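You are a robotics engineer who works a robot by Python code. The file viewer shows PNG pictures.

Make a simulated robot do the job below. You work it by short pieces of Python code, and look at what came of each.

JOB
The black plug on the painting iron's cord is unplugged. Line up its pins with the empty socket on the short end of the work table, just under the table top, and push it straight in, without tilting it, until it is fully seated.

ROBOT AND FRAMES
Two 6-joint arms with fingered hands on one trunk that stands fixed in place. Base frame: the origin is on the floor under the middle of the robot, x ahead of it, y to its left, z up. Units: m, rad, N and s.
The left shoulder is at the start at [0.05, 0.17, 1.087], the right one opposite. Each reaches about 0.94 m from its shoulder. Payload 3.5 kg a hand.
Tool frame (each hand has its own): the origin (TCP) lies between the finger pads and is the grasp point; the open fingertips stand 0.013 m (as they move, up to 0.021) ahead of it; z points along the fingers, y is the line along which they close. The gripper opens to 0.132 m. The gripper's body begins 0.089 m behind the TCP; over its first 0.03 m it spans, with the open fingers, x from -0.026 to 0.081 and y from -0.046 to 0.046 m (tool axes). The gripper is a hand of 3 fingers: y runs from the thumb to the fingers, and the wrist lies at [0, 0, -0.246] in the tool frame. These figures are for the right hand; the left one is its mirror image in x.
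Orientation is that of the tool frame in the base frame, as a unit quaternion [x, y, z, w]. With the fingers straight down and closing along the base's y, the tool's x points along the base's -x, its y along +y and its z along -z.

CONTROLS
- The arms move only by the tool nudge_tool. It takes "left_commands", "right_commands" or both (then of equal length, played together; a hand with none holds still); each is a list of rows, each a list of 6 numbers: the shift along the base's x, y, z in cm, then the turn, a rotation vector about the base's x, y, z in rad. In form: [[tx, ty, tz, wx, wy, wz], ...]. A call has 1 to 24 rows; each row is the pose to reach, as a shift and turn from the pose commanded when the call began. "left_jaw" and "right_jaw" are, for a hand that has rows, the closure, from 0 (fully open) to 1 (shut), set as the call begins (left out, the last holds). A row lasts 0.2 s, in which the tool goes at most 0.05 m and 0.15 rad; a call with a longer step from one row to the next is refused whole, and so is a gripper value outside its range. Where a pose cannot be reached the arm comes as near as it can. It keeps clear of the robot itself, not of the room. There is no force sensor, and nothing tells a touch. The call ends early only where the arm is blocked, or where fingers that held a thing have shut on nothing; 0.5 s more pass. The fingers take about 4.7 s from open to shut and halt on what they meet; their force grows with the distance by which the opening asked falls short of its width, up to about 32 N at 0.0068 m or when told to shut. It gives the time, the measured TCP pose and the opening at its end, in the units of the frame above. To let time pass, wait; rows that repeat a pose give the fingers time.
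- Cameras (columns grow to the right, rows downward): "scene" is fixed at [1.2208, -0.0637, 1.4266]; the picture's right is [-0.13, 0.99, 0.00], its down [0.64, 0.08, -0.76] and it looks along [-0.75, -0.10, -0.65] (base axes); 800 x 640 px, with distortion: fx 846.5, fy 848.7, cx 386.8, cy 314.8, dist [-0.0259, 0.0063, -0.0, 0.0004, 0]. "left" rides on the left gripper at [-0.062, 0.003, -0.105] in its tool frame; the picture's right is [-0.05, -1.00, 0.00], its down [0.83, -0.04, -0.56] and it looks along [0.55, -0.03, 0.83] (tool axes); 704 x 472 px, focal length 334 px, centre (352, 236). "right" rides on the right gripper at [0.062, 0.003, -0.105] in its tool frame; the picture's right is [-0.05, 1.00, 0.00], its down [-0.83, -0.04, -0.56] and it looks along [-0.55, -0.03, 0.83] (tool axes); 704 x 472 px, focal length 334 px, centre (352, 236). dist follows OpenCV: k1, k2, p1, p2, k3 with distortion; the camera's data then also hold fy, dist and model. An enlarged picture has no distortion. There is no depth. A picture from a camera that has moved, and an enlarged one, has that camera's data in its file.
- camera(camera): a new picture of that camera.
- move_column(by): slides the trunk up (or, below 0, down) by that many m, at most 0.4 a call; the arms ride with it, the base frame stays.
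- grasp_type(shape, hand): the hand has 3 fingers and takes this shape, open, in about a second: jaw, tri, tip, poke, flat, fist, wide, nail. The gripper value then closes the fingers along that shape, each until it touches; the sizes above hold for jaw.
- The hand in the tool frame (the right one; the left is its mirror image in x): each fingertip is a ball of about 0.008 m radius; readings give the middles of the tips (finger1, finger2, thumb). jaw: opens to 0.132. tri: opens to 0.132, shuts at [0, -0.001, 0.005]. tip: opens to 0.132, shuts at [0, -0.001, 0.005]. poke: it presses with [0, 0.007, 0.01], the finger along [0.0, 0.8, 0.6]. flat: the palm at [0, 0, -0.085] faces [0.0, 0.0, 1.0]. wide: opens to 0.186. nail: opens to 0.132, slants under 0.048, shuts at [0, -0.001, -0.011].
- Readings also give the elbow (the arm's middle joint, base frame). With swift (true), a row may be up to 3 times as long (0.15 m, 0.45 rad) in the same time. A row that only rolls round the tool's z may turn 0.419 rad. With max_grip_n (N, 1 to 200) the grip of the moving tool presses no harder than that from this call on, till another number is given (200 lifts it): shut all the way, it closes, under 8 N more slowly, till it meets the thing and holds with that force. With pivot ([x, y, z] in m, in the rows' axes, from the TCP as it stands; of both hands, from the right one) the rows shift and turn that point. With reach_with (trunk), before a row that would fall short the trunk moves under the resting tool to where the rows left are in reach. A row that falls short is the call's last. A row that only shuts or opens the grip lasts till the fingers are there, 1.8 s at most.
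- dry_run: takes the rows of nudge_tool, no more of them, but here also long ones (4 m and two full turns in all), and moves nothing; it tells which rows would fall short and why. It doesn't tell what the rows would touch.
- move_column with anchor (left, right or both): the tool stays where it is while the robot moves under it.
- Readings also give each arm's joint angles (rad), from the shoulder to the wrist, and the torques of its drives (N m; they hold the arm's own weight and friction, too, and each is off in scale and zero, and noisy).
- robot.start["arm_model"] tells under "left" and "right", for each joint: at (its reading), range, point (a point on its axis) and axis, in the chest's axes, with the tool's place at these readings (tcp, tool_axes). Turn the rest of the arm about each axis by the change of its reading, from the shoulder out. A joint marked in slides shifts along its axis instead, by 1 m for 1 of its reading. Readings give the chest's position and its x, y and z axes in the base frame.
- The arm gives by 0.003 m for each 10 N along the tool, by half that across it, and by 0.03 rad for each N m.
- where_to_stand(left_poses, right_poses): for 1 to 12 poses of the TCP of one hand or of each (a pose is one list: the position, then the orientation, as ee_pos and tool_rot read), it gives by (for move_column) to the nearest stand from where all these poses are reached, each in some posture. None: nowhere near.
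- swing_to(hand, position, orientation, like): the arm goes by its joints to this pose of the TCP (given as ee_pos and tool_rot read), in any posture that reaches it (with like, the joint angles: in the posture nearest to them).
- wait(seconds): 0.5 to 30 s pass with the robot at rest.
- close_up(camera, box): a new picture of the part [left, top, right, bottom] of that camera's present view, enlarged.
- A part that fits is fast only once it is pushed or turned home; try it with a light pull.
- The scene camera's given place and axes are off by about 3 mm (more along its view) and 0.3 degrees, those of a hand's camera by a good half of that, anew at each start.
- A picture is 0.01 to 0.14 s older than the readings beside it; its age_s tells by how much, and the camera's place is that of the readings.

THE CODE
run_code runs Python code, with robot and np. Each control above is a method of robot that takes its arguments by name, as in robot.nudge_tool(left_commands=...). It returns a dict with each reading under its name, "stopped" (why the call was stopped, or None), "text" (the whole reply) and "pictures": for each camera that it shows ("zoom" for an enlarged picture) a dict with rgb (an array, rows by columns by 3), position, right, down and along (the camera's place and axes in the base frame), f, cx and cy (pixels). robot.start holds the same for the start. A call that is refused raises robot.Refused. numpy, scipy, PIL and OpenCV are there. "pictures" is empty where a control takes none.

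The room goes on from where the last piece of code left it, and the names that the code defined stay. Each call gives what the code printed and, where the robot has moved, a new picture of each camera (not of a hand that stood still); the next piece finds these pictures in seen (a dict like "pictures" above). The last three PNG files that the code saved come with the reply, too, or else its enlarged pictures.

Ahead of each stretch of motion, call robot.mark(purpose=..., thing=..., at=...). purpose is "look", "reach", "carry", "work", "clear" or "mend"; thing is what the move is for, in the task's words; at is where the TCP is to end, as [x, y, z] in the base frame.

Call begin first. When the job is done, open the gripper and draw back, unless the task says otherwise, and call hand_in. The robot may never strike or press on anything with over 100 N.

Request:
begin()

```text
The code runs in /workdir/runs/start0.
time_s: 0.0
left_ee_pos: [0.6082, 0.0685, 1.0268]
left_tool_rot: [0.0, 1.0, 0.001, 0.001]
left_opening: 0.1318
left_shape: jaw
left_fingertips: [[-0.0114, 0.0737, 0.0046], [0.012, 0.0737, 0.0047], [0.0006, -0.075, 0.0043]]
left_joint angles: [-0.18, 1.89, 0.0, 0.178, -0.002, -1.888, 1.751]
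left_joint torques: [-1.09, 13.71, 0.39, 5.55, -0.01, 0.08, -0.14]
left_elbow: [0.5137, 0.0872, 1.2455]
right_ee_pos: [0.4282, -0.3975, 1.0445]
right_tool_rot: [0.0, 1.0, 0.0, -0.001]
right_opening: 0.1319
right_shape: jaw
right_fingertips: [[0.0121, 0.0741, 0.0043], [-0.0118, 0.0745, 0.0054], [-0.0004, -0.0749, 0.004]]
right_joint angles: [0.539, 2.004, 0.0, 0.066, 0.0, -2.004, -2.11]
right_joint torques: [1.63, 8.46, -0.04, 7.56, 0.01, -0.02, 0.07]
right_elbow: [0.3498, -0.3507, 1.2495]
trunk travel left (down, up): [-0.572, 0.138]
chest position: [-0.0005, -0.001, 1.0865]
chest axes: [[1.0, -0.0002, -0.0001], [0.0002, 1.0, 0.0004], [0.0001, -0.0004, 1.0]]
at 0 s; pictures: scene, right, left
```

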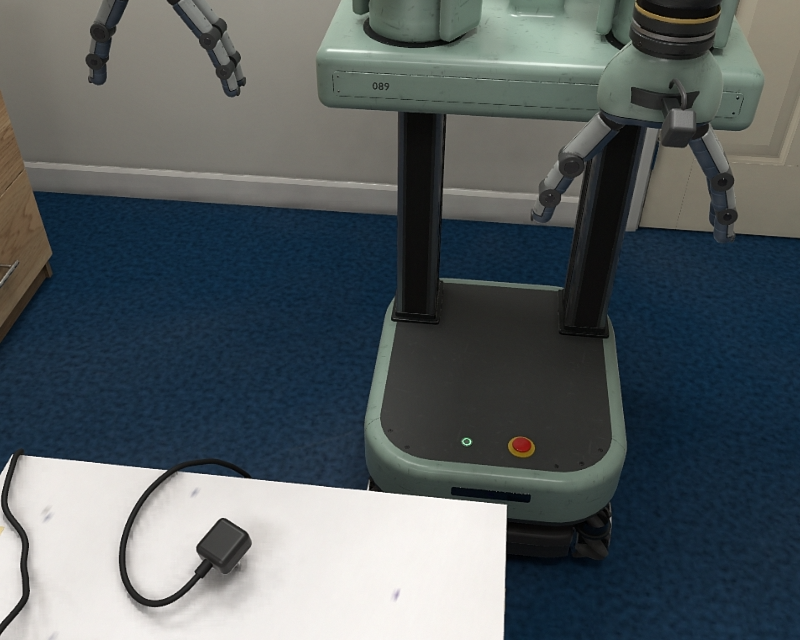

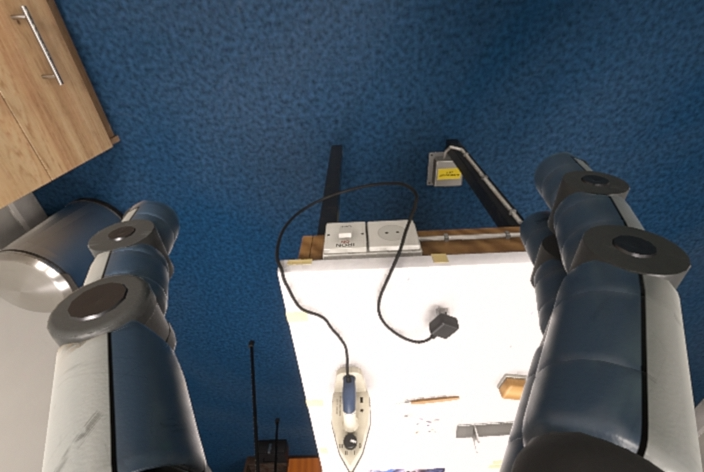

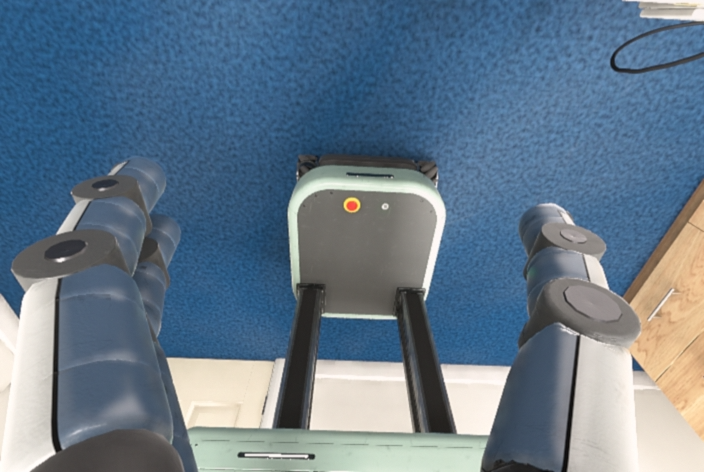

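```python
import numpy as np, cv2, json
from PIL import Image
S=robot.start
print(S.keys())
for k,p in S['pictures'].items():
    print(k,{kk:(vv if kk!='rgb' else vv.shape) for kk,vv in p.items()})
print(json.dumps(S['arm_model'],default=lambda x:np.array(x).tolist()))
z1=robot.close_up(camera='scene',box=[160,490,290,610])
z2=robot.close_up(camera='right',box=[310,200,440,290])
z3=robot.close_up(camera='right',box=[400,290,490,360])
for z in (z1,z2,z3):
    print(z['text']); print({kk:(vv if kk!='rgb' else vv.shape) for kk,vv in z['pictures']['zoom'].items()})
```

```text
dict_keys(['stopped', 'text', 'time_s', 'left_ee_pos', 'left_tool_rot', 'left_opening', 'left_shape', 'left_fingertips', 'left_joint angles', 'left_joint torques', 'left_elbow', 'right_ee_pos', 'right_tool_rot', 'right_opening', 'right_shape', 'right_fingertips', 'right_joint angles', 'right_joint torques', 'right_elbow', 'trunk travel left (down, up)', 'chest position', 'chest axes', 'pictures', 'arm_model'])
scene {'position': array([ 1.2208, -0.0637,  1.4266]), 'right': array([-0.128 ,  0.9918,  0.    ]), 'down': array([ 0.6435,  0.083 , -0.7609]), 'along': array([-0.7547, -0.0974, -0.6488]), 'f': 846.5, 'cx': 386.8, 'cy': 314.8, 'fy': 848.7, 'dist': array([-0.0259,  0.0063, -0.    ,  0.0004,  0.    ]), 'model': 'radial', 'age_s': 0.06, 'rgb': (640, 800, 3)}
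right {'position': array([ 0.3671, -0.3929,  1.1491]), 'right': array([0.0524, 0.9986, 0.001 ]), 'down': array([ 0.8299, -0.0441,  0.5562]), 'along': array([ 0.5555, -0.0283, -0.8311]), 'f': 334.5, 'cx': 352.0, 'cy': 236.0, 'age_s': 0.046, 'rgb': (472, 704, 3)}
left {'position': array([0.6697, 0.0721, 1.1338]), 'right': array([ 0.0522, -0.9986, -0.0014]), 'down': array([-0.8317, -0.0442,  0.5534]), 'along': array([-0.5527, -0.0277, -0.8329]), 'f': 334.5, 'cx': 352.0, 'cy': 236.0, 'age_s': 0.027, 'rgb': (472, 704, 3)}
{"left": {"at": [-0.17977, 1.89019, 0.00017, 0.17733, -0.00157, -1.88862, 1.75039], "range": [[-1.8675, 1.8675], [0.66323, 2.40855], [0.0, 0.0], [0.0, 0.27925], [-2.86234, 2.86234], [-2.00713, 2.00713], [-3.00197, 3.00197]], "point": [[0.0499, 0.1704, -0.1294], [0.0499, 0.1704, 0.0006], [0.3302, 0.1195, 0.0949], [0.5144, 0.0861, 0.1568], [0.5144, 0.0861, 0.1568], [0.6078, 0.0691, 0.1882], [0.6079, 0.0691, 0.1232]], "axis": [[-0.0001, 0.0004, 1.0], [-0.1788, -0.9839, 0.0004], [0.0, 0.0, 0.0], [0.9341, -0.1696, 0.3141], [-0.9341, 0.1696, -0.3141], [-0.1783, -0.984, -0.0012], [-0.0018, -0.0009, 1.0]], "slides": [false, false, false, true, false, false, false], "tcp": [0.6083, 0.0693, -0.0581], "tool_axes": [[-1.0, -0.0004, -0.0018], [-0.0004, 1.0, 0.0008], [0.0018, 0.0009, -1.0]]}, "right": {"at": [0.53896, 2.00329, 0.0, 0.0658, 0.0, -2.00311, -2.10958], "range": [[-1.8675, 1.8675], [0.66323, 2.40855], [0.0, 0.0], [0.0, 0.27925], [-2.86234, 2.86234], [-2.00713, 2.00713], [-3.00197, 3.00197]], "point": [[0.0499, -0.1696, -0.1292], [0.0499, -0.1696, 0.0008], [0.2837, -0.3093, 0.1266], [0.3505, -0.3493, 0.1625], [0.3505, -0.3493, 0.1625], [0.4284, -0.3958, 0.2044], [0.4284, -0.3959, 0.1394]], "axis": [[0.0001, -0.0004, -1.0], [-0.5132, -0.8583, 0.0003], [0.0, 0.0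, 0.0], [0.7792, -0.4658, 0.4193], [0.7792, -0.4658, 0.4193], [-0.5132, -0.8582, 0.0003], [0.0001, -0.0004, -1.0]], "slides": [false, false, false, true, false, false, false], "tcp": [0.4284, -0.396, -0.0419], "tool_axes": [[-1.0, 0.0003, -0.0001], [0.0003, 1.0, -0.0004], [0.0001, -0.0004, -1.0]]}}
5.29 times; it has an f, cx and cy of its own
{'position': array([ 1.2208, -0.0637,  1.4266]), 'right': array([-0.128 ,  0.9918,  0.    ]), 'down': array([ 0.6435,  0.083 , -0.7609]), 'along': array([-0.7547, -0.0974, -0.6488]), 'f': 4480.0, 'cx': 1259.8, 'cy': -926.3, 'age_s': 0.06, 'rgb': (640, 800, 3)}
5.24 times; it has an f, cx and cy of its own
{'position': array([ 0.3671, -0.3929,  1.1491]), 'right': array([0.0524, 0.9986, 0.001 ]), 'down': array([ 0.8299, -0.0441,  0.5562]), 'along': array([ 0.5555, -0.0283, -0.8311]), 'f': 1754.1, 'cx': 231.4, 'cy': 188.8, 'age_s': 0.046, 'rgb': (472, 704, 3)}
6.74 times; it has an f, cx and cy of its own
{'position': array([ 0.3671, -0.3929,  1.1491]), 'right': array([0.0524, 0.9986, 0.001 ]), 'down': array([ 0.8299, -0.0441,  0.5562]), 'along': array([ 0.5555, -0.0283, -0.8311]), 'f': 2255.3, 'cx': -275.1, 'cy': -364.1, 'age_s': 0.046, 'rgb': (472, 704, 3)}
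at 0 s; pictures: 002_zoom.png, 003_zoom.png, 004_zoom.png
```

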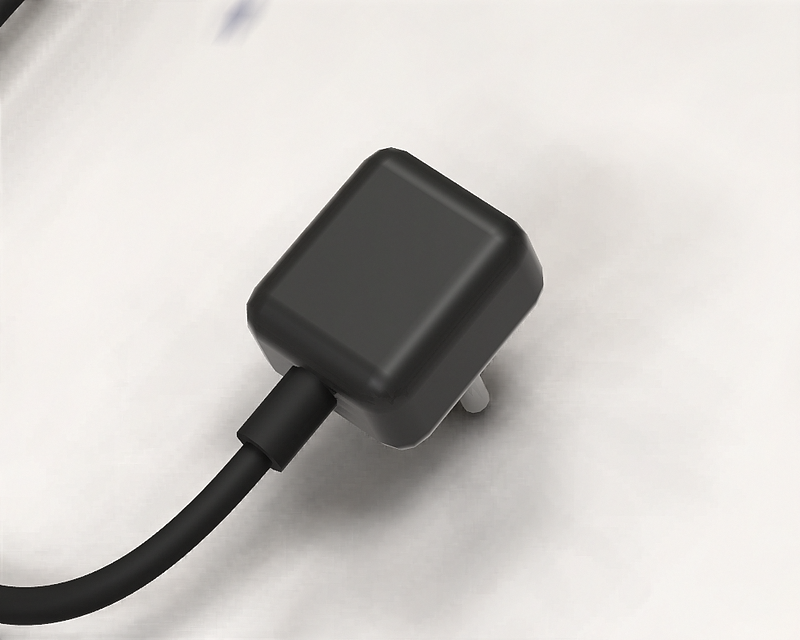

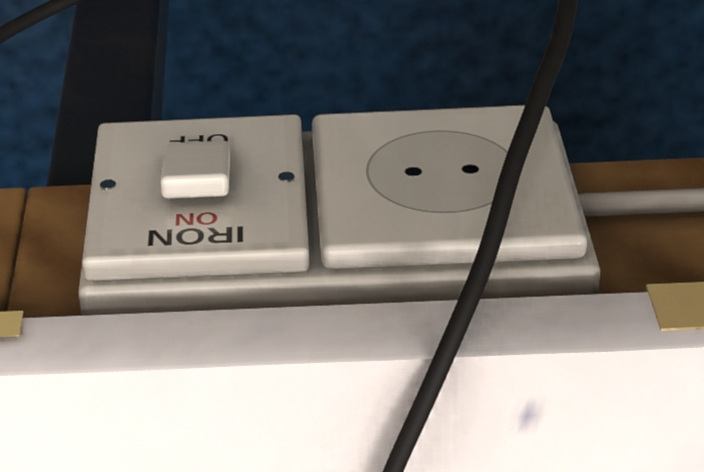

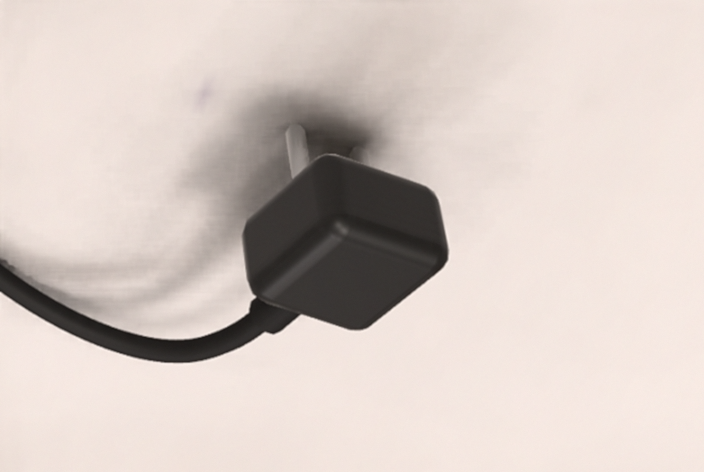

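```python
def ray(p,u,v):
    if 'dist' in p:
        K=np.array([[p['f'],0,p['cx']],[0,p['fy'],p['cy']],[0,0,1]])
        x,y=cv2.undistortPoints(np.array([[[u,v]]],float),K,np.array(p['dist'])).ravel()
    else:
        x=(u-p['cx'])/p['f']; y=(v-p['cy'])/p['f']
    d=np.array(p['along'])+x*np.array(p['right'])+y*np.array(p['down'])
    return np.array(p['position']),d/np.linalg.norm(d)
def tri(*rs):
    A=np.zeros((3,3));b=np.zeros(3)
    for o,d in rs:
        M=np.eye(3)-np.outer(d,d);A+=M;b+=M@o
    X=np.linalg.solve(A,b)
    return X,[float(np.linalg.norm(np.cross(X-o,d))) for o,d in rs]
def proj(p,X):
    X=np.atleast_2d(X)-np.array(p['position'])
    z=X@np.array(p['along']);x=X@np.array(p['right'])/z;y=X@np.array(p['down'])/z
    if 'dist' in p:
        k1,k2,p1,p2,k3=p['dist'];r2=x*x+y*y;f=1+k1*r2+k2*r2**2+k3*r2**3
        x,y=x*f+2*p1*x*y+p2*(r2+2*x*x),y*f+p1*(r2+2*y*y)+2*p2*x*y
    return np.c_[x*p['f']+p['cx'],y*p.get('fy',p['f'])+p['cy']]
def hit(r,ax,val):
    o,d=r;return o+d*(val-o[ax])/d[ax]
np.set_printoptions(precision=4,suppress=True)
Z1,Z2,Z3=[z['pictures']['zoom'] for z in (z1,z2,z3)]
P0=S['pictures']
print('corner',tri(ray(P0['scene'],13,455),ray(P0['right'],277,264)))
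print('blot',tri(ray(Z1,238,18),ray(Z2,530,413)))
print('pin',tri(ray(Z1,477,403),ray(Z3,358,154)))
print('pin',tri(ray(Z1,477,403),ray(Z3,294,132)))
z4=robot.close_up(camera='left',box=[590,0,704,80])
z5=robot.close_up(camera='right',box=[255,130,540,360])
z6=robot.close_up(camera='scene',box=[0,420,300,640])
Z4,Z5,Z6=[z['pictures']['zoom'] for z in (z4,z5,z6)]
```

```text
corner (array([ 0.6928, -0.5302,  0.7336]), [0.0018078038251569234, 0.0018078038251568144])
blot (array([ 0.7239, -0.321 ,  0.7451]), [0.0005135759803014326, 0.0005135759803015577])
pin (array([ 0.8009, -0.2548,  0.7482]), [0.00020352940589384835, 0.00020352940589374904])
pin (array([ 0.7979, -0.2632,  0.7403]), [0.006713169618639792, 0.006713169618639807])
at 0 s; pictures: 005_zoom.png, 006_zoom.png, 007_zoom.png
```

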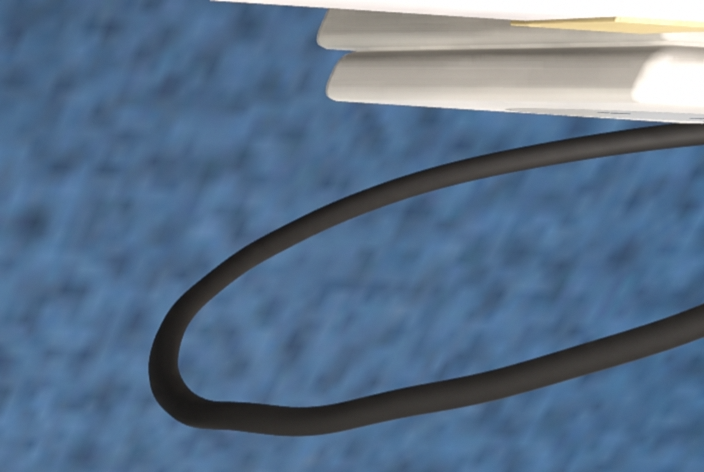

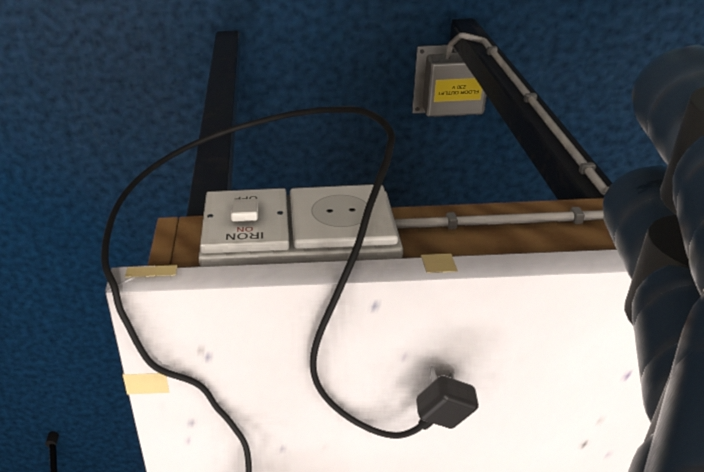

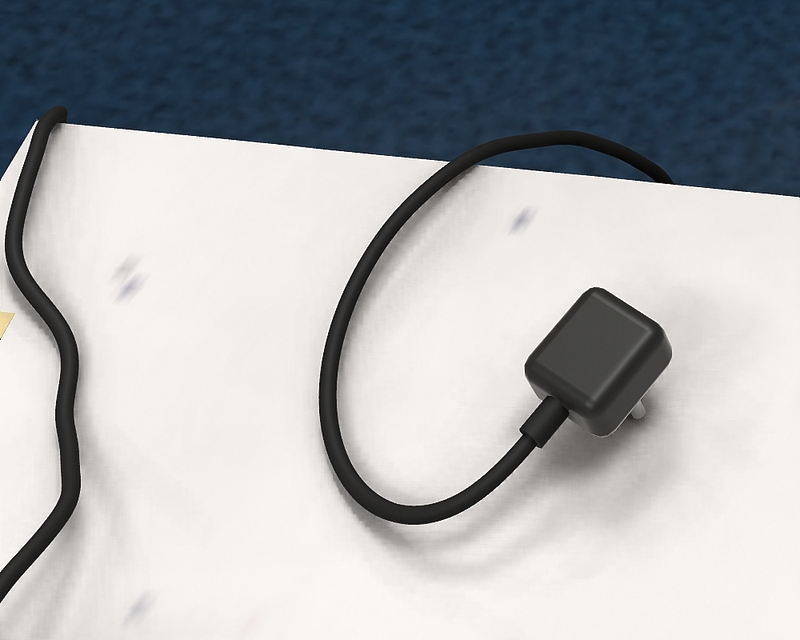

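```python
for a,b in [((521,220),(375,305)),((129,287),(208,356)),((125,268),(201,351)),((139,607),(284,447)),((37,121),(108,293)),((14,314),(167,374))]:
    print(tri(ray(Z6,*a),ray(Z5,*b)))
zt=0.745
for a in [(37,121),(400,157),(799,197)]: print('edge',hit(ray(Z6,*a),2,zt))
print('edge',hit(ray(P0['scene'],506,505),2,zt),hit(ray(P0['scene'],504,639),2,zt))
for a in [(0,376),(350,362),(703,348)]: print('edgeR',hit(ray(Z2,*a),2,zt))
# plate corner (top, +y)
print('plate corner',tri(ray(Z4,330,98),ray(Z2,585,238)))
z7=robot.close_up(camera='right',box=[415,300,475,345])
z8=robot.close_up(camera='right',box=[360,212,430,260])
z9=robot.close_up(camera='scene',box=[180,510,265,590])
Z7,Z8,Z9=[z['pictures']['zoom'] for z in (z7,z8,z9)]
def gam(im,g=0.5): return (255*(im/255.)**g).astype(np.uint8)
Image.fromarray(gam(Z7['rgb'])).save('a.png');Image.fromarray(Z8['rgb']).save('b.png');Image.fromarray(gam(Z9['rgb'])).save('c.png')
```

```text
(array([ 0.7231, -0.3211,  0.7454]), [0.00018441152510999102, 0.00018441152511002376])
(array([ 0.771 , -0.4551,  0.7453]), [2.9705169376374946e-05, 2.9705169376384125e-05])
(array([ 0.7638, -0.4599,  0.7464]), [0.0002610949583583262, 0.0002610949583583126])
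(array([ 0.8897, -0.3972,  0.7455]), [0.0004898567399076607, 0.0004898567399074073])
(array([ 0.7004, -0.5253,  0.745 ]), [4.537092257279886e-06, 4.537092257448217e-06])
(array([ 0.7884, -0.4908,  0.7467]), [0.00018647208247220306, 0.00018647208247248555])
edge [ 0.7004 -0.5253  0.745 ]
edge [ 0.6995 -0.3771  0.745 ]
edge [ 0.6987 -0.2195  0.745 ]
edge [ 0.6983 -0.0129  0.745 ] [ 0.8399 -0.0114  0.745 ]
edgeR [ 0.7007 -0.4791  0.745 ]
edgeR [ 0.7008 -0.3747  0.745 ]
edgeR [ 0.7011 -0.2706  0.745 ]
plate corner (array([ 0.6987, -0.2819,  0.6634]), [0.018955626273270236, 0.018955626273270007])
at 0 s; pictures: a.png, b.png, c.png
```

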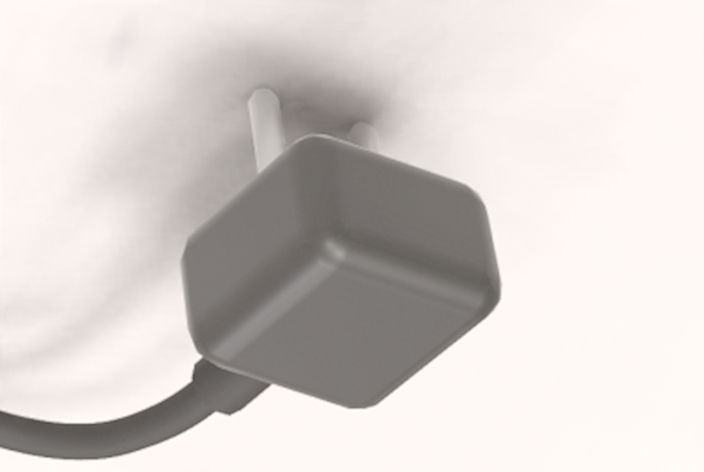

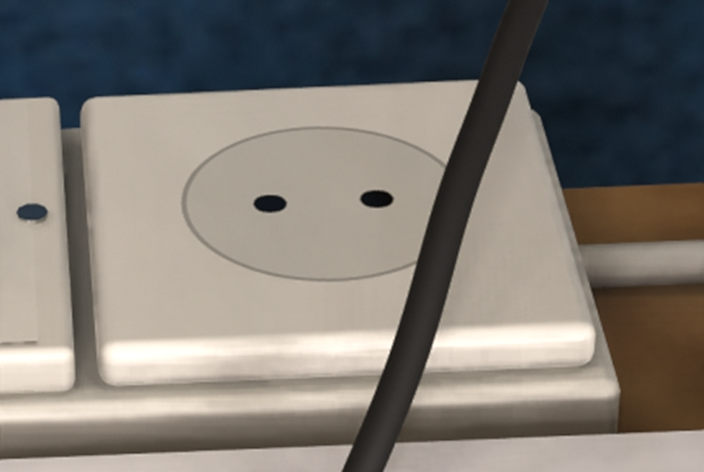

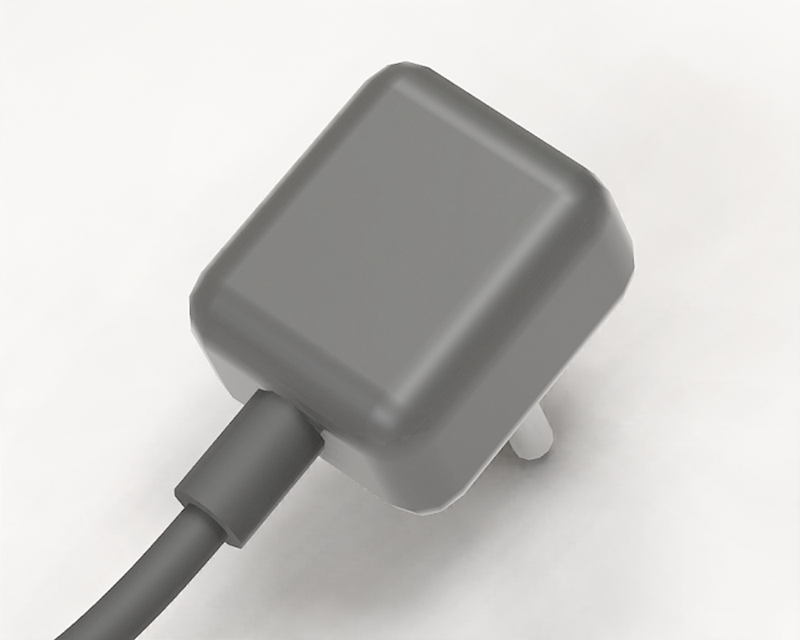

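```python
from scipy.spatial.transform import Rotation as Rot
from scipy.optimize import least_squares
def contour(p,th,excl):
    g=cv2.GaussianBlur(p['rgb'].mean(2).astype(np.float32),(0,0),0.8)
    m=(g<th).astype(np.uint8)
    cs,_=cv2.findContours(m,cv2.RETR_EXTERNAL,cv2.CHAIN_APPROX_NONE)
    c=max(cs,key=cv2.contourArea)[:,0,:].astype(float)
    k=np.ones(len(c),bool)
    for x0,y0,x1,y1 in excl: k&=~((c[:,0]>=x0)&(c[:,0]<=x1)&(c[:,1]>=y0)&(c[:,1]<=y1))
    return c[k][::6]
c9=contour(Z9,125,[(0,392,335,640),(330,470,420,640),(470,375,620,520),(300,512,500,640)])
c7=contour(Z7,125,[(0,352,280,472),(200,0,420,200)])
c7=np.r_[c7,[[225,201],[245,185],[295,142],[315,134],[340,139],[400,158]]]
def sdf(P,h,r):
    q=np.abs(P)-(h-r)
    return np.linalg.norm(np.maximum(q,0),axis=-1)+np.minimum(q.max(-1),0)-r
def rays(p,c):
    rr=[ray(p,*q) for q in c];return rr[0][0],np.array([r[1] for r in rr])
RS=[rays(Z9,c9),rays(Z7,c7)]
def silres(C,R,h,r,o,D):
    t0=D@(C-o);ts=t0[:,None]+np.linspace(-.035,.035,281)[None]
    P=o+D[:,None,:]*ts[:,:,None]
    return sdf((P-C)@R,h,r).min(1)
def res(x):
    R=Rot.from_rotvec(x[3:6]).as_matrix()
    return np.concatenate([silres(x[:3],R,x[6:9],x[9],o,D) for o,D in RS])*1000
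x0=np.array([0.8,-0.262,0.778,0,0,-0.6,0.02,0.018,0.012,0.005])
f=least_squares(res,x0,loss='soft_l1',f_scale=0.3,x_scale=[.001]*3+[.03]*3+[.001]*4)
x=f.x;print(x,np.std(f.fun));Rp=Rot.from_rotvec(x[3:6]).as_matrix();Cp=x[:3];hp=x[6:9];print(Rp)
pa=tri(ray(Z9,533,441),ray(Z7,363,136));print(pa,(pa[0]-Cp)@Rp)
pb=hit(ray(Z7,263,103),2,pa[0][2]);print(pb,(pb-Cp)@Rp,np.linalg.norm(pb-pa[0]))
g=tri(ray(Z9,210,518),ray(Z7,212,392));print('boot end',g,(g[0]-Cp)@Rp)
for a,b in [((400,95),(335,272)),((550,195),(465,320)),((380,398),(360,398)),((230,290),(235,358))]:
    t=tri(ray(Z9,*a),ray(Z7,*b));print(t,(t[0]-Cp)@Rp)
for xs in (0.67,0.68,0.69,0.70):
    h1=hit(ray(Z8,270,203.5),0,xs);h2=hit(ray(Z8,376.5,199),0,xs);print(xs,h1,h2,np.linalg.norm(h1-h2), hit(ray(Z8,98,345),0,xs),hit(ray(Z8,592,325),0,xs),hit(ray(Z8,82,98),0,xs))
for zz in (0.70,0.71,0.72): print(hit(ray(Z4,330,100),2,zz),hit(ray(Z4,703,122),2,zz))
print(hit(ray(Z4,215,0),2,zt),hit(ray(Z4,510,20),2,zt))
```

```text
[ 0.8002 -0.2655  0.7769  0.0627  0.1646 -0.4834  0.0195  0.0176  0.012
  0.006 ] 0.5952571945530268
[[ 0.8725  0.4674  0.1426]
 [-0.4573  0.8838 -0.0989]
 [-0.1722  0.0211  0.9848]]
(array([ 0.8007, -0.2548,  0.7487]), [2.658913869814776e-05, 2.6589138698054045e-05]) [ 0.0004  0.0091 -0.0287]
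[ 0.7922 -0.2717  0.7487] [ 0.0007 -0.0098 -0.0282] 0.018911227188107897
boot end (array([ 0.8306, -0.2811,  0.7742]), [0.0008132943009602076, 0.0008132943009603379]) [0.0341 0.0004 0.0032]
(array([ 0.7847, -0.27  ,  0.7902]), [0.00032095005333908594, 0.0003209500533391506]) [-0.0138 -0.011   0.0114]
(array([ 0.7959, -0.2495,  0.7907]), [0.0002704824034370454, 0.0002704824034370472]) [-0.0135  0.0124  0.0114]
(array([ 0.8201, -0.2622,  0.7853]), [0.00037583249439547897, 0.00037583249439552315]) [0.0144 0.0124 0.0108]
(array([ 0.8091, -0.2826,  0.7857]), [0.0002555910403249063, 0.000255591040324885]) [ 0.014  -0.0107  0.0116]
0.67 [ 0.67   -0.3515  0.6907] [ 0.67   -0.3338  0.6908] 0.01769317165030581 [ 0.67   -0.3818  0.7288] [ 0.67   -0.3045  0.7292] [ 0.67   -0.3814  0.6544]
0.68 [ 0.68   -0.3501  0.6756] [ 0.68   -0.3318  0.6756] 0.018277297488876458 [ 0.68   -0.3814  0.715 ] [ 0.68   -0.3016  0.7153] [ 0.68  -0.381  0.638]
0.69 [ 0.69   -0.3487  0.6604] [ 0.69   -0.3299  0.6605] 0.018861423327447162 [ 0.69   -0.3811  0.7011] [ 0.69   -0.2987  0.7015] [ 0.69   -0.3806  0.6217]
0.7 [ 0.7    -0.3474  0.6453] [ 0.7    -0.3279  0.6454] 0.019445549166017866 [ 0.7    -0.3807  0.6872] [ 0.7    -0.2958  0.6876] [ 0.7    -0.3802  0.6054]
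[ 0.6831 -0.2398  0.7   ] [ 0.6834 -0.3103  0.7   ]
[ 0.6828 -0.2327  0.71  ] [ 0.6831 -0.3015  0.71  ]
[ 0.6825 -0.2255  0.72  ] [ 0.6828 -0.2927  0.72  ]
[ 0.6939 -0.1819  0.745 ] [ 0.6938 -0.2308  0.745 ]
at 0 s; pictures: none, as the robot has not moved
```

```python
def grasp_pose(a,C=Cp,R=Rp,zmid=0.003,xmid=0.0):
    p=-R[:,2];px=R[:,0]
    tz=np.cos(a)*p+np.sin(a)*px; tx=-np.cos(a)*px+np.sin(a)*p; ty=np.cross(tz,tx)
    return C+zmid*R[:,2]+xmid*px-0.005*tz, np.c_[tx,ty,tz]
cmdP=np.array(S['right_ee_pos']);cmdR=Rot.from_quat(S['right_tool_rot']).as_matrix()
def row(P,R,P0=None,R0=None):
    P0=cmdP if P0 is None else P0;R0=cmdR if R0 is None else R0
    return list((P-P0)*100)+list(Rot.from_matrix(R@R0.T).as_rotvec())
for ad in (22,24,25,26,27,28):
    P,R=grasp_pose(np.radians(ad))
    w=P-0.246*R[:,2]
    r=robot.dry_run(right_commands=[row(P-0.06*R[:,2],R),row(P,R)])
    print(ad,P,np.linalg.norm(w-[0.0494,-0.1706,1.087]),r['text'])
a=np.radians(26)
Rins=np.c_[[np.sin(a),0,np.cos(a)],[0,-1,0],[np.cos(a),0,-np.sin(a)]]
P,R=grasp_pose(a)
q=lambda R:list(Rot.from_matrix(R).as_quat())
print(robot.where_to_stand(right_poses=[list(P)+q(R),[0.62,-0.339,0.663]+q(Rins),[0.672,-0.339,0.663]+q(Rins)])['text'])
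```

```text
22 [ 0.7997 -0.2654  0.7847] 0.7091019565180513 right hand would fall short: row 2 (row 2: joint 3 at its end (1 is at the shoulder); short by 0.031 m and 0.0 rad; no clear posture reaches the last pose from here; it does with the tool turned by [0.14, -0.506, 0.07] rad about the base axes; with reach_with the robot looks for a place from which the rows are in reach)
right fingertips at the last pose, as now bent (base frame): [[0.825, -0.194, 0.779], [0.846, -0.205, 0.784], [0.766, -0.331, 0.779]]
24 [ 0.7995 -0.2653  0.7847] 0.7014067532229887 right hand would fall short: row 2 (row 2: joint 3 at its end (1 is at the shoulder); short by 0.007 m and 0.0 rad; the last pose is in reach with the trunk moved by -0.05 m; with reach_with the robot looks for a place from which the rows are in reach)
right fingertips at the last pose, as now bent (base frame): [[0.825, -0.194, 0.779], [0.846, -0.205, 0.784], [0.766, -0.331, 0.779]]
25 [ 0.7994 -0.2653  0.7847] 0.6976049366624204 every row is in reach
right fingertips at the last pose, as now bent (base frame): [[0.825, -0.194, 0.778], [0.846, -0.205, 0.785], [0.766, -0.331, 0.779]]
26 [ 0.7994 -0.2653  0.7846] 0.6938358758753913 every row is in reach
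right fingertips at the last pose, as now bent (base frame): [[0.825, -0.194, 0.778], [0.846, -0.205, 0.785], [0.766, -0.331, 0.779]]
27 [ 0.7993 -0.2652  0.7846] 0.690101265002065 every row is in reach
right fingertips at the last pose, as now bent (base frame): [[0.825, -0.194, 0.778], [0.846, -0.205, 0.785], [0.766, -0.331, 0.779]]
28 [ 0.7992 -0.2652  0.7846] 0.6864028131773934 every row is in reach
right fingertips at the last pose, as now bent (base frame): [[0.825, -0.194, 0.778], [0.846, -0.205, 0.785], [0.766, -0.331, 0.779]]
by: None
at 0 s; pictures: scene
```

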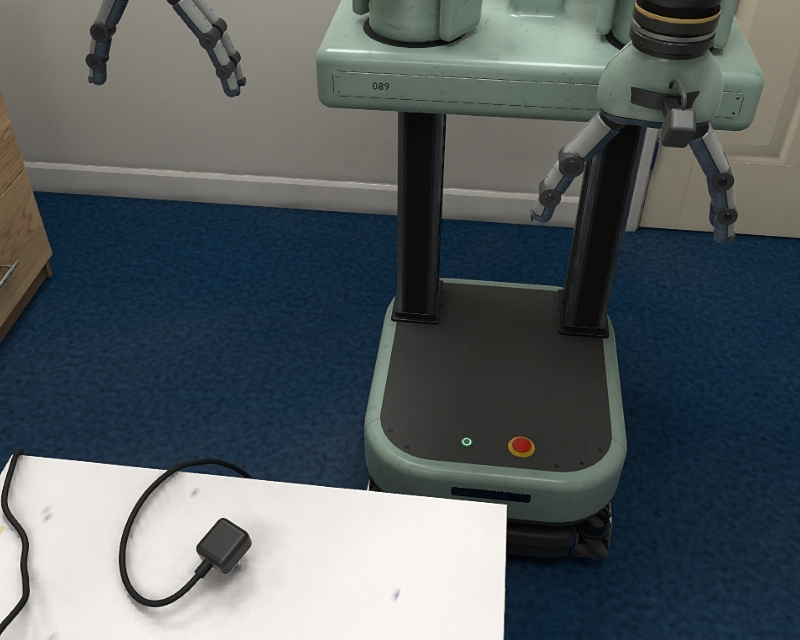

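```python
AM=S['arm_model']['right'];chest=np.array(S['chest position'])
def fk(qv,chest=chest):
    T=np.eye(4)
    for i in range(7):
        ax=np.array(AM['axis'][i]);d=qv[i]-AM['at'][i]
        if np.linalg.norm(ax)<.5: continue
        ax=ax/np.linalg.norm(ax);M=np.eye(4)
        if AM['slides'][i]: M[:3,3]=ax*d
        else:
            Rm=Rot.from_rotvec(ax*d).as_matrix();pt=np.array(AM['point'][i]);M[:3,:3]=Rm;M[:3,3]=pt-Rm@pt
        T=T@M
    return T[:3,:3]@np.array(AM['tcp'])+T[:3,3]+chest, T[:3,:3]@np.array(AM['tool_axes']).T
def ik(P,R,q0,chest=chest):
    def r(v):
        p,Rm=fk(v,chest);return np.r_[(p-P)*5,Rot.from_matrix(Rm@R.T).as_rotvec(),v[2]]
    return least_squares(r,q0).x
q0=np.array(S['right_joint angles'])
Pg,Rg=grasp_pose(a);qg=ik(Pg,Rg,q0);print(qg)
for ps in ([list(Pg)+q(Rg)],[[0.62,-0.339,0.663]+q(Rins)],[[0.672,-0.339,0.663]+q(Rins)]):
    print(robot.where_to_stand(right_poses=ps)['text'])
from scipy.spatial.transform import Slerp
rv=Rot.from_matrix(Rins@Rg.T).as_rotvec();print(rv,np.linalg.norm(rv))
for dz in (0,-0.1,-0.2,0.05):
    qq=qg.copy();print(dz)
    for s in np.linspace(0,1,13):
        Pm=(1-s)**2*(Pg+[-0.01,0,0.04])+2*s*(1-s)*np.array([0.62,-0.34,0.86])+s*s*np.array([0.62,-0.339,0.663])
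        Rm=Rot.from_rotvec(rv*s).as_matrix()@Rg
        qq=ik(Pm,Rm,qq,chest+[0,0,dz])
        if dz==0 or s==1: print(round(s,2),Pm,qq)
    print(ik(np.array([0.672,-0.339,0.663]),Rins,qq,chest+[0,0,dz]))
```

```text
[ 0.0974  1.4755  0.      0.2739 -0.092  -1.2087 -1.1577]
by: None
by: -0.1
by: -0.1
[ 1.7592 -0.4132 -2.0826] 2.757307365227831
0
0.0 [ 0.7894 -0.2653  0.8246] [ 0.0988  1.5326 -0.      0.2613 -0.0898 -1.2655 -1.1648]
0.08 [ 0.7623 -0.2772  0.8289] [ 0.1577  1.5376 -0.      0.2334  0.029  -1.2585 -1.0498]
0.17 [ 0.7376 -0.2881  0.83  ] [ 0.2181  1.5322 -0.      0.2062  0.1479 -1.2372 -0.9377]
0.25 [ 0.7153 -0.2979  0.8278] [ 0.2781  1.5152 -0.      0.1798  0.2666 -1.2014 -0.83  ]
0.33 [ 0.6953 -0.3067  0.8224] [ 0.336   1.4859  0.      0.1544  0.3854 -1.151  -0.7285]
0.42 [ 0.6776 -0.3144  0.8138] [ 0.3895  1.4436 -0.      0.1307  0.5059 -1.0862 -0.6353]
0.5 [ 0.6623 -0.3211  0.8019] [ 0.4364  1.3882  0.      0.1092  0.6306 -1.0076 -0.5531]
0.58 [ 0.6494 -0.3267  0.7868] [ 0.4744  1.3202 -0.      0.0909  0.7646 -0.9167 -0.4856]
0.67 [ 0.6388 -0.3313  0.7685] [ 0.501   1.2411  0.      0.0767  0.9156 -0.8159 -0.4383]
0.75 [ 0.6306 -0.3348  0.747 ] [ 0.5137  1.1537 -0.      0.0677  1.0956 -0.7095 -0.4194]
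0.83 [ 0.6247 -0.3372  0.7222] [ 0.5102  1.0618  0.      0.0648  1.3213 -0.6045 -0.4408]
0.92 [ 0.6212 -0.3386  0.6942] [ 0.4889  0.9708  0.      0.0689  1.6132 -0.5106 -0.5181]
1.0 [ 0.62  -0.339  0.663] [ 0.4491  0.8864 -0.      0.0805  1.9863 -0.4407 -0.6618]
[ 0.3972  0.9422  0.      0.1181  1.9356 -0.3814 -0.5719]
-0.1
1.0 [ 0.62  -0.339  0.663] [ 0.4492  1.0618 -0.      0.0241  1.6008 -0.4012 -0.2406]
[ 0.3972  1.1094  0.      0.0661  1.5032 -0.356  -0.1096]
-0.2
1.0 [ 0.62  -0.339  0.663] [ 0.4492  1.2792 -0.     -0.0151  1.1238 -0.4477  0.2806]
[ 0.3973  1.3095 -0.      0.0305  1.0291 -0.4181  0.4007]
0.05
1.0 [ 0.62  -0.339  0.663] [ 0.449   0.8137 -0.      0.1135  2.1174 -0.4744 -0.8078]
[ 0.3971  0.871   0.      0.1489  2.0894 -0.4119 -0.7386]
at 0 s; pictures: scene
```

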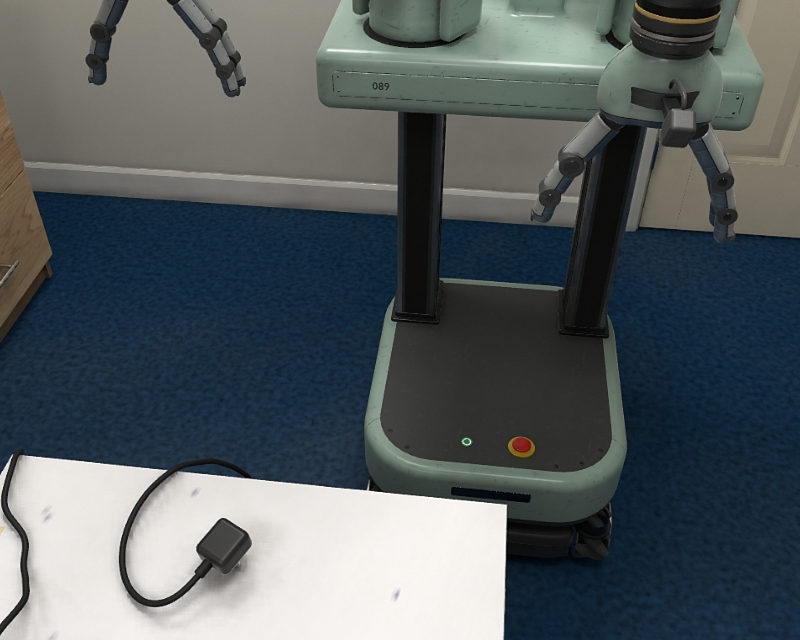

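```python
rows=[row(Pg-0.06*Rg[:,2],Rg),row(Pg,Rg)]
for s in np.linspace(0,1,13):
    Pm=(1-s)**2*(Pg+[-0.01,0,0.04])+2*s*(1-s)*np.array([0.62,-0.34,0.86])+s*s*np.array([0.62,-0.339,0.663])
    rows.append(row(Pm,Rot.from_rotvec(rv*s).as_matrix()@Rg))
rows+= [row(np.array([xx,-0.339,0.663]),Rins) for xx in (0.64,0.66,0.68,0.60)]
print(robot.dry_run(right_commands=rows)['text'])
```

```text
right hand would fall short: row 14, 15, 16, 17, 18, 19 (row 14: the arm would meet the robot's body; short by 0.006 m and 0.052 rad; the last pose is in reach with the trunk moved by -0.1 m; with reach_with the robot looks for a place from which the rows are in reach)
right fingertips at the last pose, as now bent (base frame): [[0.61, -0.412, 0.672], [0.6, -0.412, 0.65], [0.604, -0.263, 0.661]]
at 0 s; pictures: scene
```

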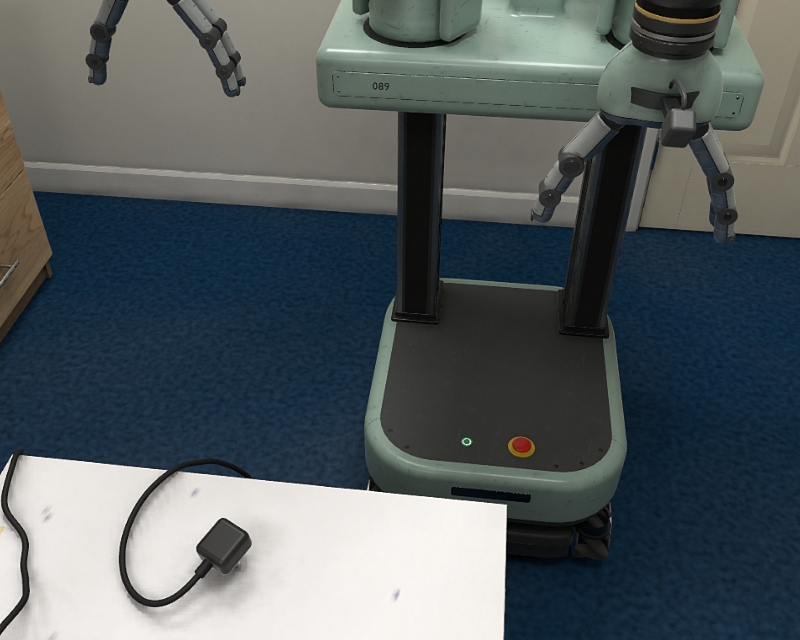

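```python
robot.mark(purpose='reach',thing="black plug on the iron's cord",at=[float(v) for v in Pg])
r=robot.move_column(by=-0.1);print(r['text'])
cmdP=np.array(r['right_ee_pos']);cmdR=Rot.from_quat(r['right_tool_rot']).as_matrix()
for ad in (24,25,26):
    a=np.radians(ad);Pg,Rg=grasp_pose(a)
    Rins=np.c_[[np.sin(a),0,np.cos(a)],[0,-1,0],[np.cos(a),0,-np.sin(a)]]
    rv=Rot.from_matrix(Rins@Rg.T).as_rotvec()
    rows=[row(Pg-0.06*Rg[:,2],Rg),row(Pg,Rg)]
    for s in np.linspace(0,1,13):
        Pm=(1-s)**2*(Pg+[-0.01,0,0.04])+2*s*(1-s)*np.array([0.62,-0.34,0.86])+s*s*np.array([0.62,-0.339,0.663])
        rows.append(row(Pm,Rot.from_rotvec(rv*s).as_matrix()@Rg))
    rows+= [row(np.array([xx,-0.339,0.655]),Rins) for xx in (0.64,0.66,0.68,0.60)]
    print(ad,robot.dry_run(right_commands=rows)['text'])
```

```text
time_s: 2.0
left_ee_pos: [0.609, 0.0684, 0.9282]
left_tool_rot: [0.0, 1.0, 0.001, 0.001]
left_opening: 0.1318
left_shape: jaw
left_fingertips: [[-0.0114, 0.0737, 0.0046], [0.012, 0.0737, 0.0047], [0.0006, -0.075, 0.0043]]
left_joint angles: [-0.18, 1.894, 0.0, 0.178, -0.002, -1.892, 1.751]
left_joint torques: [-1.84, 13.09, 0.68, 5.65, 0.07, 0.22, -0.1]
left_elbow: [0.5153, 0.0856, 1.1439]
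right_ee_pos: [0.4285, -0.3971, 0.9452]
right_tool_rot: [0.0, 1.0, 0.0, -0.001]
right_opening: 0.1319
right_shape: jaw
right_fingertips: [[0.0121, 0.0741, 0.0043], [-0.0118, 0.0745, 0.0054], [-0.0004, -0.0749, 0.004]]
right_joint angles: [0.539, 2.009, 0.0, 0.066, 0.0, -2.009, -2.11]
right_joint torques: [1.81, 8.17, -0.04, 7.73, 0.09, 0.1, 0.05]
right_elbow: [0.3508, -0.3498, 1.1496]
trunk travel left (down, up): [-0.472, 0.238]
chest position: [-0.0007, -0.0006, 0.9846]
chest axes: [[1.0, 0.0, -0.0001], [0.0, 1.0, 0.0004], [0.0001, -0.0004, 1.0]]
24 right hand would fall short: row 15, 16 (row 15: joint 3, 4 at its end (1 is at the shoulder); short by 0.004 m and 0.489 rad; another posture of the arm reaches the last pose; with reach_with the robot looks for a place from which the rows are in reach)
right fingertips at the last pose, as now bent (base frame): [[0.609, -0.412, 0.663], [0.6, -0.412, 0.641], [0.604, -0.263, 0.653]]
25 right hand would fall short: row 15, 16 (row 15: joint 3 at its end (1 is at the shoulder); short by 0.003 m and 0.524 rad; another posture of the arm reaches the last pose; with reach_with the robot looks for a place from which the rows are in reach)
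right fingertips at the last pose, as now bent (base frame): [[0.61, -0.412, 0.663], [0.599, -0.412, 0.641], [0.604, -0.263, 0.653]]
26 right hand would fall short: row 15, 16 (row 15: joint 6 at its end (1 is at the shoulder); short by 0.004 m and 0.349 rad; another posture of the arm reaches the last pose; with reach_with the robot looks for a place from which the rows are in reach)
right fingertips at the last pose, as now bent (base frame): [[0.61, -0.412, 0.663], [0.599, -0.412, 0.641], [0.604, -0.263, 0.653]]
at 2 s; pictures: scene, right, left
```

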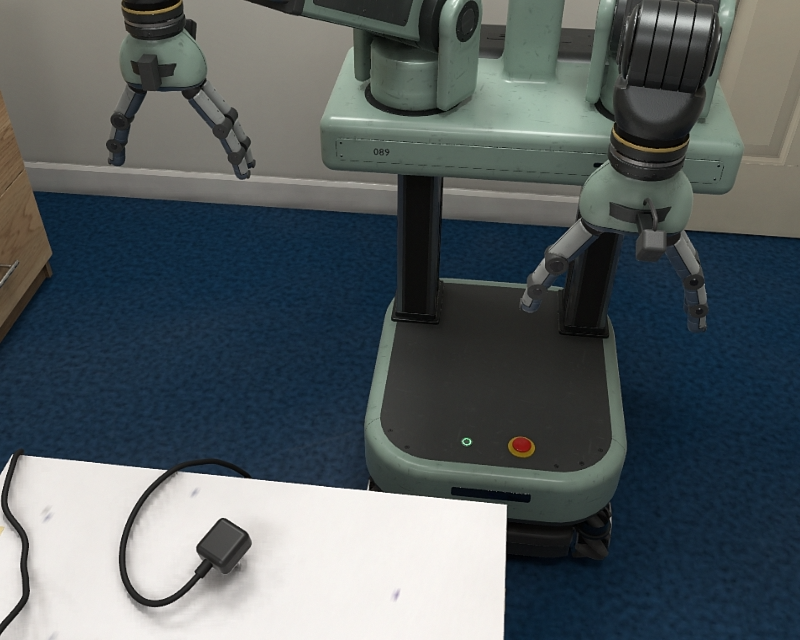

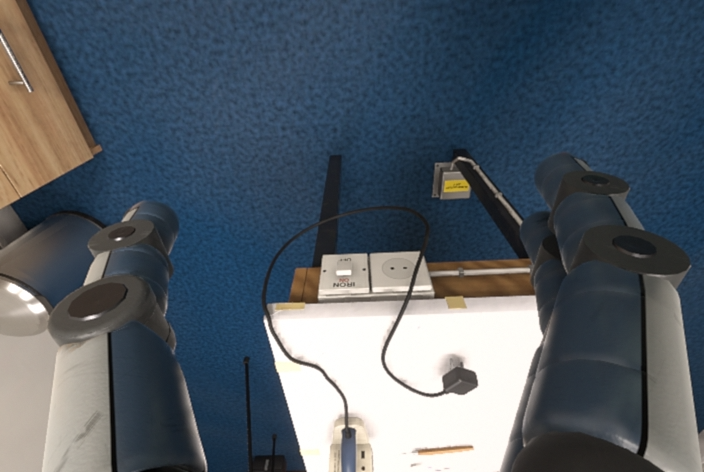

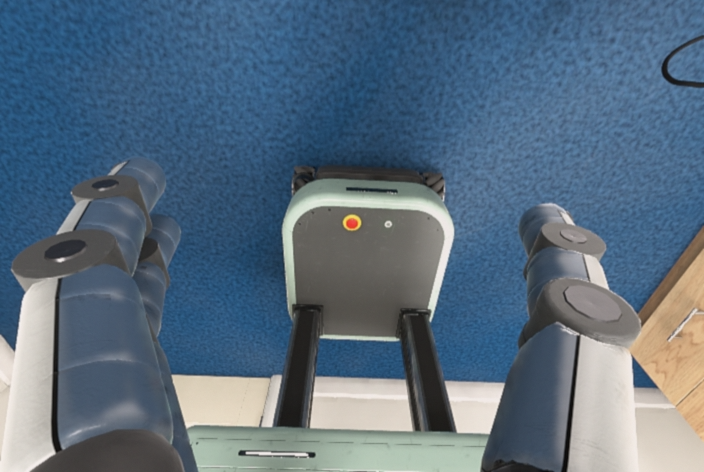

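```python
P1=dict(seen)
chest=np.array(r['chest position'])
a=np.radians(26);Pg,Rg=grasp_pose(a)
Rins=np.c_[[np.sin(a),0,np.cos(a)],[0,-1,0],[np.cos(a),0,-np.sin(a)]]
rv=Rot.from_matrix(Rins@Rg.T).as_rotvec()
for xe,n in ((0.62,13),(0.62,20),(0.635,13),(0.635,20)):
    rows=[row(Pg,Rg)];qq=ik(Pg,Rg,q0,chest)
    for s in np.linspace(0,1,n):
        Pm=(1-s)**2*(Pg+[-0.01,0,0.04])+2*s*(1-s)*np.array([xe,-0.34,0.86])+s*s*np.array([xe,-0.339,0.663])
        Rm=Rot.from_rotvec(rv*s).as_matrix()@Rg
        rows.append(row(Pm,Rm));qq=ik(Pm,Rm,qq,chest)
        if n==13 and s>.5: print(qq)
    rows+= [row(np.array([xx,-0.339,0.66]),Rins) for xx in (0.65,0.68)]
    print(xe,n,robot.dry_run(right_commands=rows)['text'])
Za=robot.close_up(camera='right',box=[360,245,440,300])['pictures']['zoom']
Zb=robot.close_up(camera='right',box=[425,352,495,402])['pictures']['zoom']
Image.fromarray(Za['rgb']).save('a.png');Image.fromarray(gam(Zb['rgb'])).save('b.png')
```

```text
[ 0.475   1.5208  0.      0.0759  0.678  -1.0681 -0.3281]
[ 0.5016  1.4463  0.      0.054   0.7887 -0.9519 -0.2392]
[ 0.5143  1.3597 -0.      0.0364  0.9139 -0.8212 -0.1687]
[ 0.5109  1.2638  0.      0.0245  1.0687 -0.68   -0.1268]
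[ 0.4896  1.1637  0.      0.0199  1.2786 -0.5357 -0.1335]
[ 0.4499  1.0659  0.      0.0235  1.5907 -0.4017 -0.23  ]
0.62 13 right hand would fall short: row 14, 15 (row 14: joint 6 at its end (1 is at the shoulder); short by 0.004 m and 0.349 rad; another posture of the arm reaches the last pose; with reach_with the robot looks for a place from which the rows are in reach)
right fingertips at the last pose, as now bent (base frame): [[0.69, -0.412, 0.668], [0.679, -0.412, 0.646], [0.684, -0.263, 0.658]]
0.62 20 right hand would fall short: row 21, 22 (row 21: joint 3 at its end (1 is at the shoulder); short by 0.002 m and 0.524 rad; another posture of the arm reaches the last pose; with reach_with the robot looks for a place from which the rows are in reach)
right fingertips at the last pose, as now bent (base frame): [[0.69, -0.412, 0.668], [0.679, -0.412, 0.646], [0.684, -0.263, 0.658]]
[ 0.4638  1.5219  0.      0.087   0.6733 -1.0619 -0.3173]
[ 0.4883  1.4493  0.      0.0656  0.7821 -0.9447 -0.2251]
[ 0.4992  1.3652 -0.      0.0484  0.9045 -0.813  -0.1503]
[ 0.4946  1.2723  0.      0.0367  1.0548 -0.6705 -0.1028]
[ 0.4728  1.1753  0.      0.032   1.2585 -0.5244 -0.1025]
[ 0.4336  1.0803 -0.      0.0354  1.5641 -0.3873 -0.1928]
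0.635 13 right hand would fall short: row 14, 15 (row 14: joint 6 at its end (1 is at the shoulder); short by 0.003 m and 0.297 rad; another posture of the arm reaches the last pose; with reach_with the robot looks for a place from which the rows are in reach)
right fingertips at the last pose, as now bent (base frame): [[0.69, -0.412, 0.668], [0.679, -0.412, 0.646], [0.684, -0.263, 0.658]]
0.635 20 right hand would fall short: row 21, 22 (row 21: joint 6 at its end (1 is at the shoulder); short by 0.003 m and 0.314 rad; another posture of the arm reaches the last pose; with reach_with the robot looks for a place from which the rows are in reach)
right fingertips at the last pose, as now bent (base frame): [[0.69, -0.412, 0.668], [0.679, -0.412, 0.646], [0.684, -0.263, 0.658]]
at 2 s; pictures: scene, a.png, b.png
```

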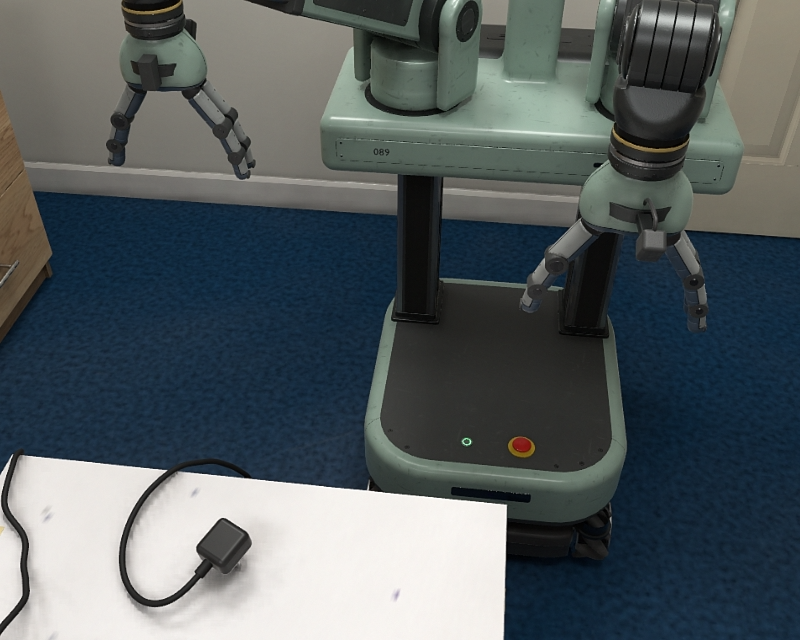

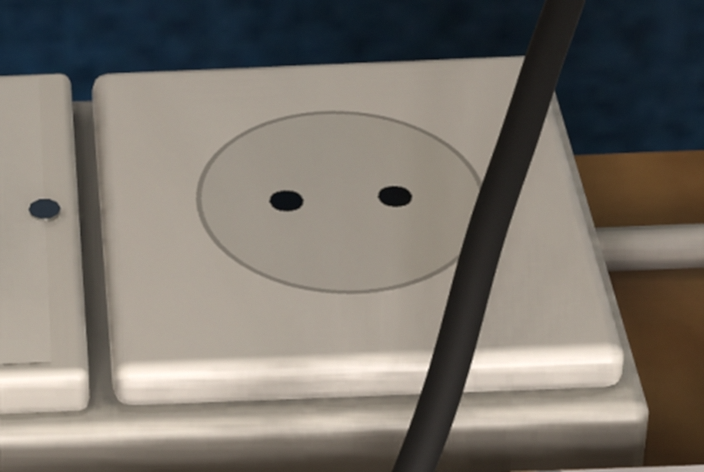

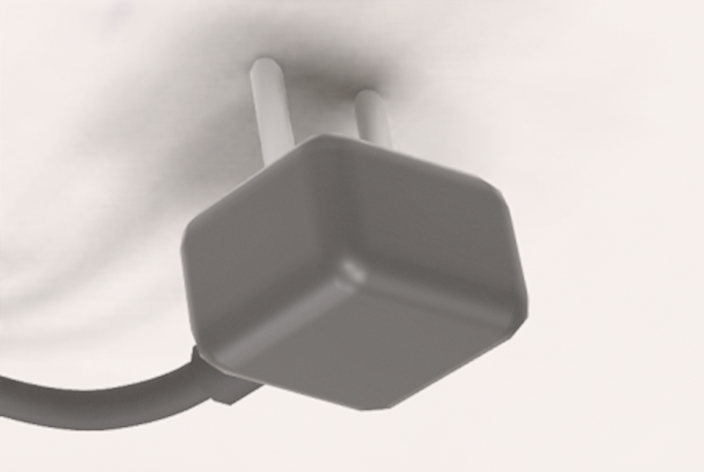

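```python
rows=np.array(rows)
for i in range(1,len(rows)):
    v=rows[i,3:]
    if np.linalg.norm(v-rows[i-1,3:])>2: rows[i,3:]=v*(1-2*np.pi/np.linalg.norm(v))
print(robot.dry_run(right_commands=rows.tolist())['text'])
h1=tri(ray(Z8,270,203.5),ray(Za,286,201));h2=tri(ray(Z8,376.5,199),ray(Za,395,196.5));print(h1,h2,np.linalg.norm(h1[0]-h2[0]))
cb=contour(Zb,115,[(0,340,270,472),(200,0,440,205)])
cb=np.r_[cb,[[225,192],[250,176],[305,141],[325,134],[350,138],[420,159]]]
RS=[rays(Z9,c9),rays(Z7,c7),rays(Zb,cb)]
f=least_squares(res,x,loss='cauchy',f_scale=0.2,x_scale=[.001]*3+[.03]*3+[.001]*4)
x=f.x;print(x,np.median(np.abs(f.fun)));Rp=Rot.from_rotvec(x[3:6]).as_matrix();Cp=x[:3].copy();hp=x[6:9];print(Rp)
```

```text
every row is in reach
right fingertips at the last pose, as now bent (base frame): [[0.69, -0.412, 0.668], [0.679, -0.412, 0.646], [0.684, -0.263, 0.658]]
(array([ 0.6932, -0.3487,  0.6557]), [0.0004043219761373076, 0.0004043219761374316]) (array([ 0.6936, -0.3295,  0.6551]), [0.0003283951637648744, 0.0003283951637649844]) 0.019224149744085775
[ 0.8002 -0.2656  0.7768  0.0451  0.1634 -0.4793  0.0195  0.0175  0.0121
  0.0059] 0.14010932593647074
[[ 0.8745  0.4625  0.1459]
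 [-0.4553  0.8866 -0.0815]
 [-0.167   0.0048  0.9859]]
at 2 s; pictures: scene
```

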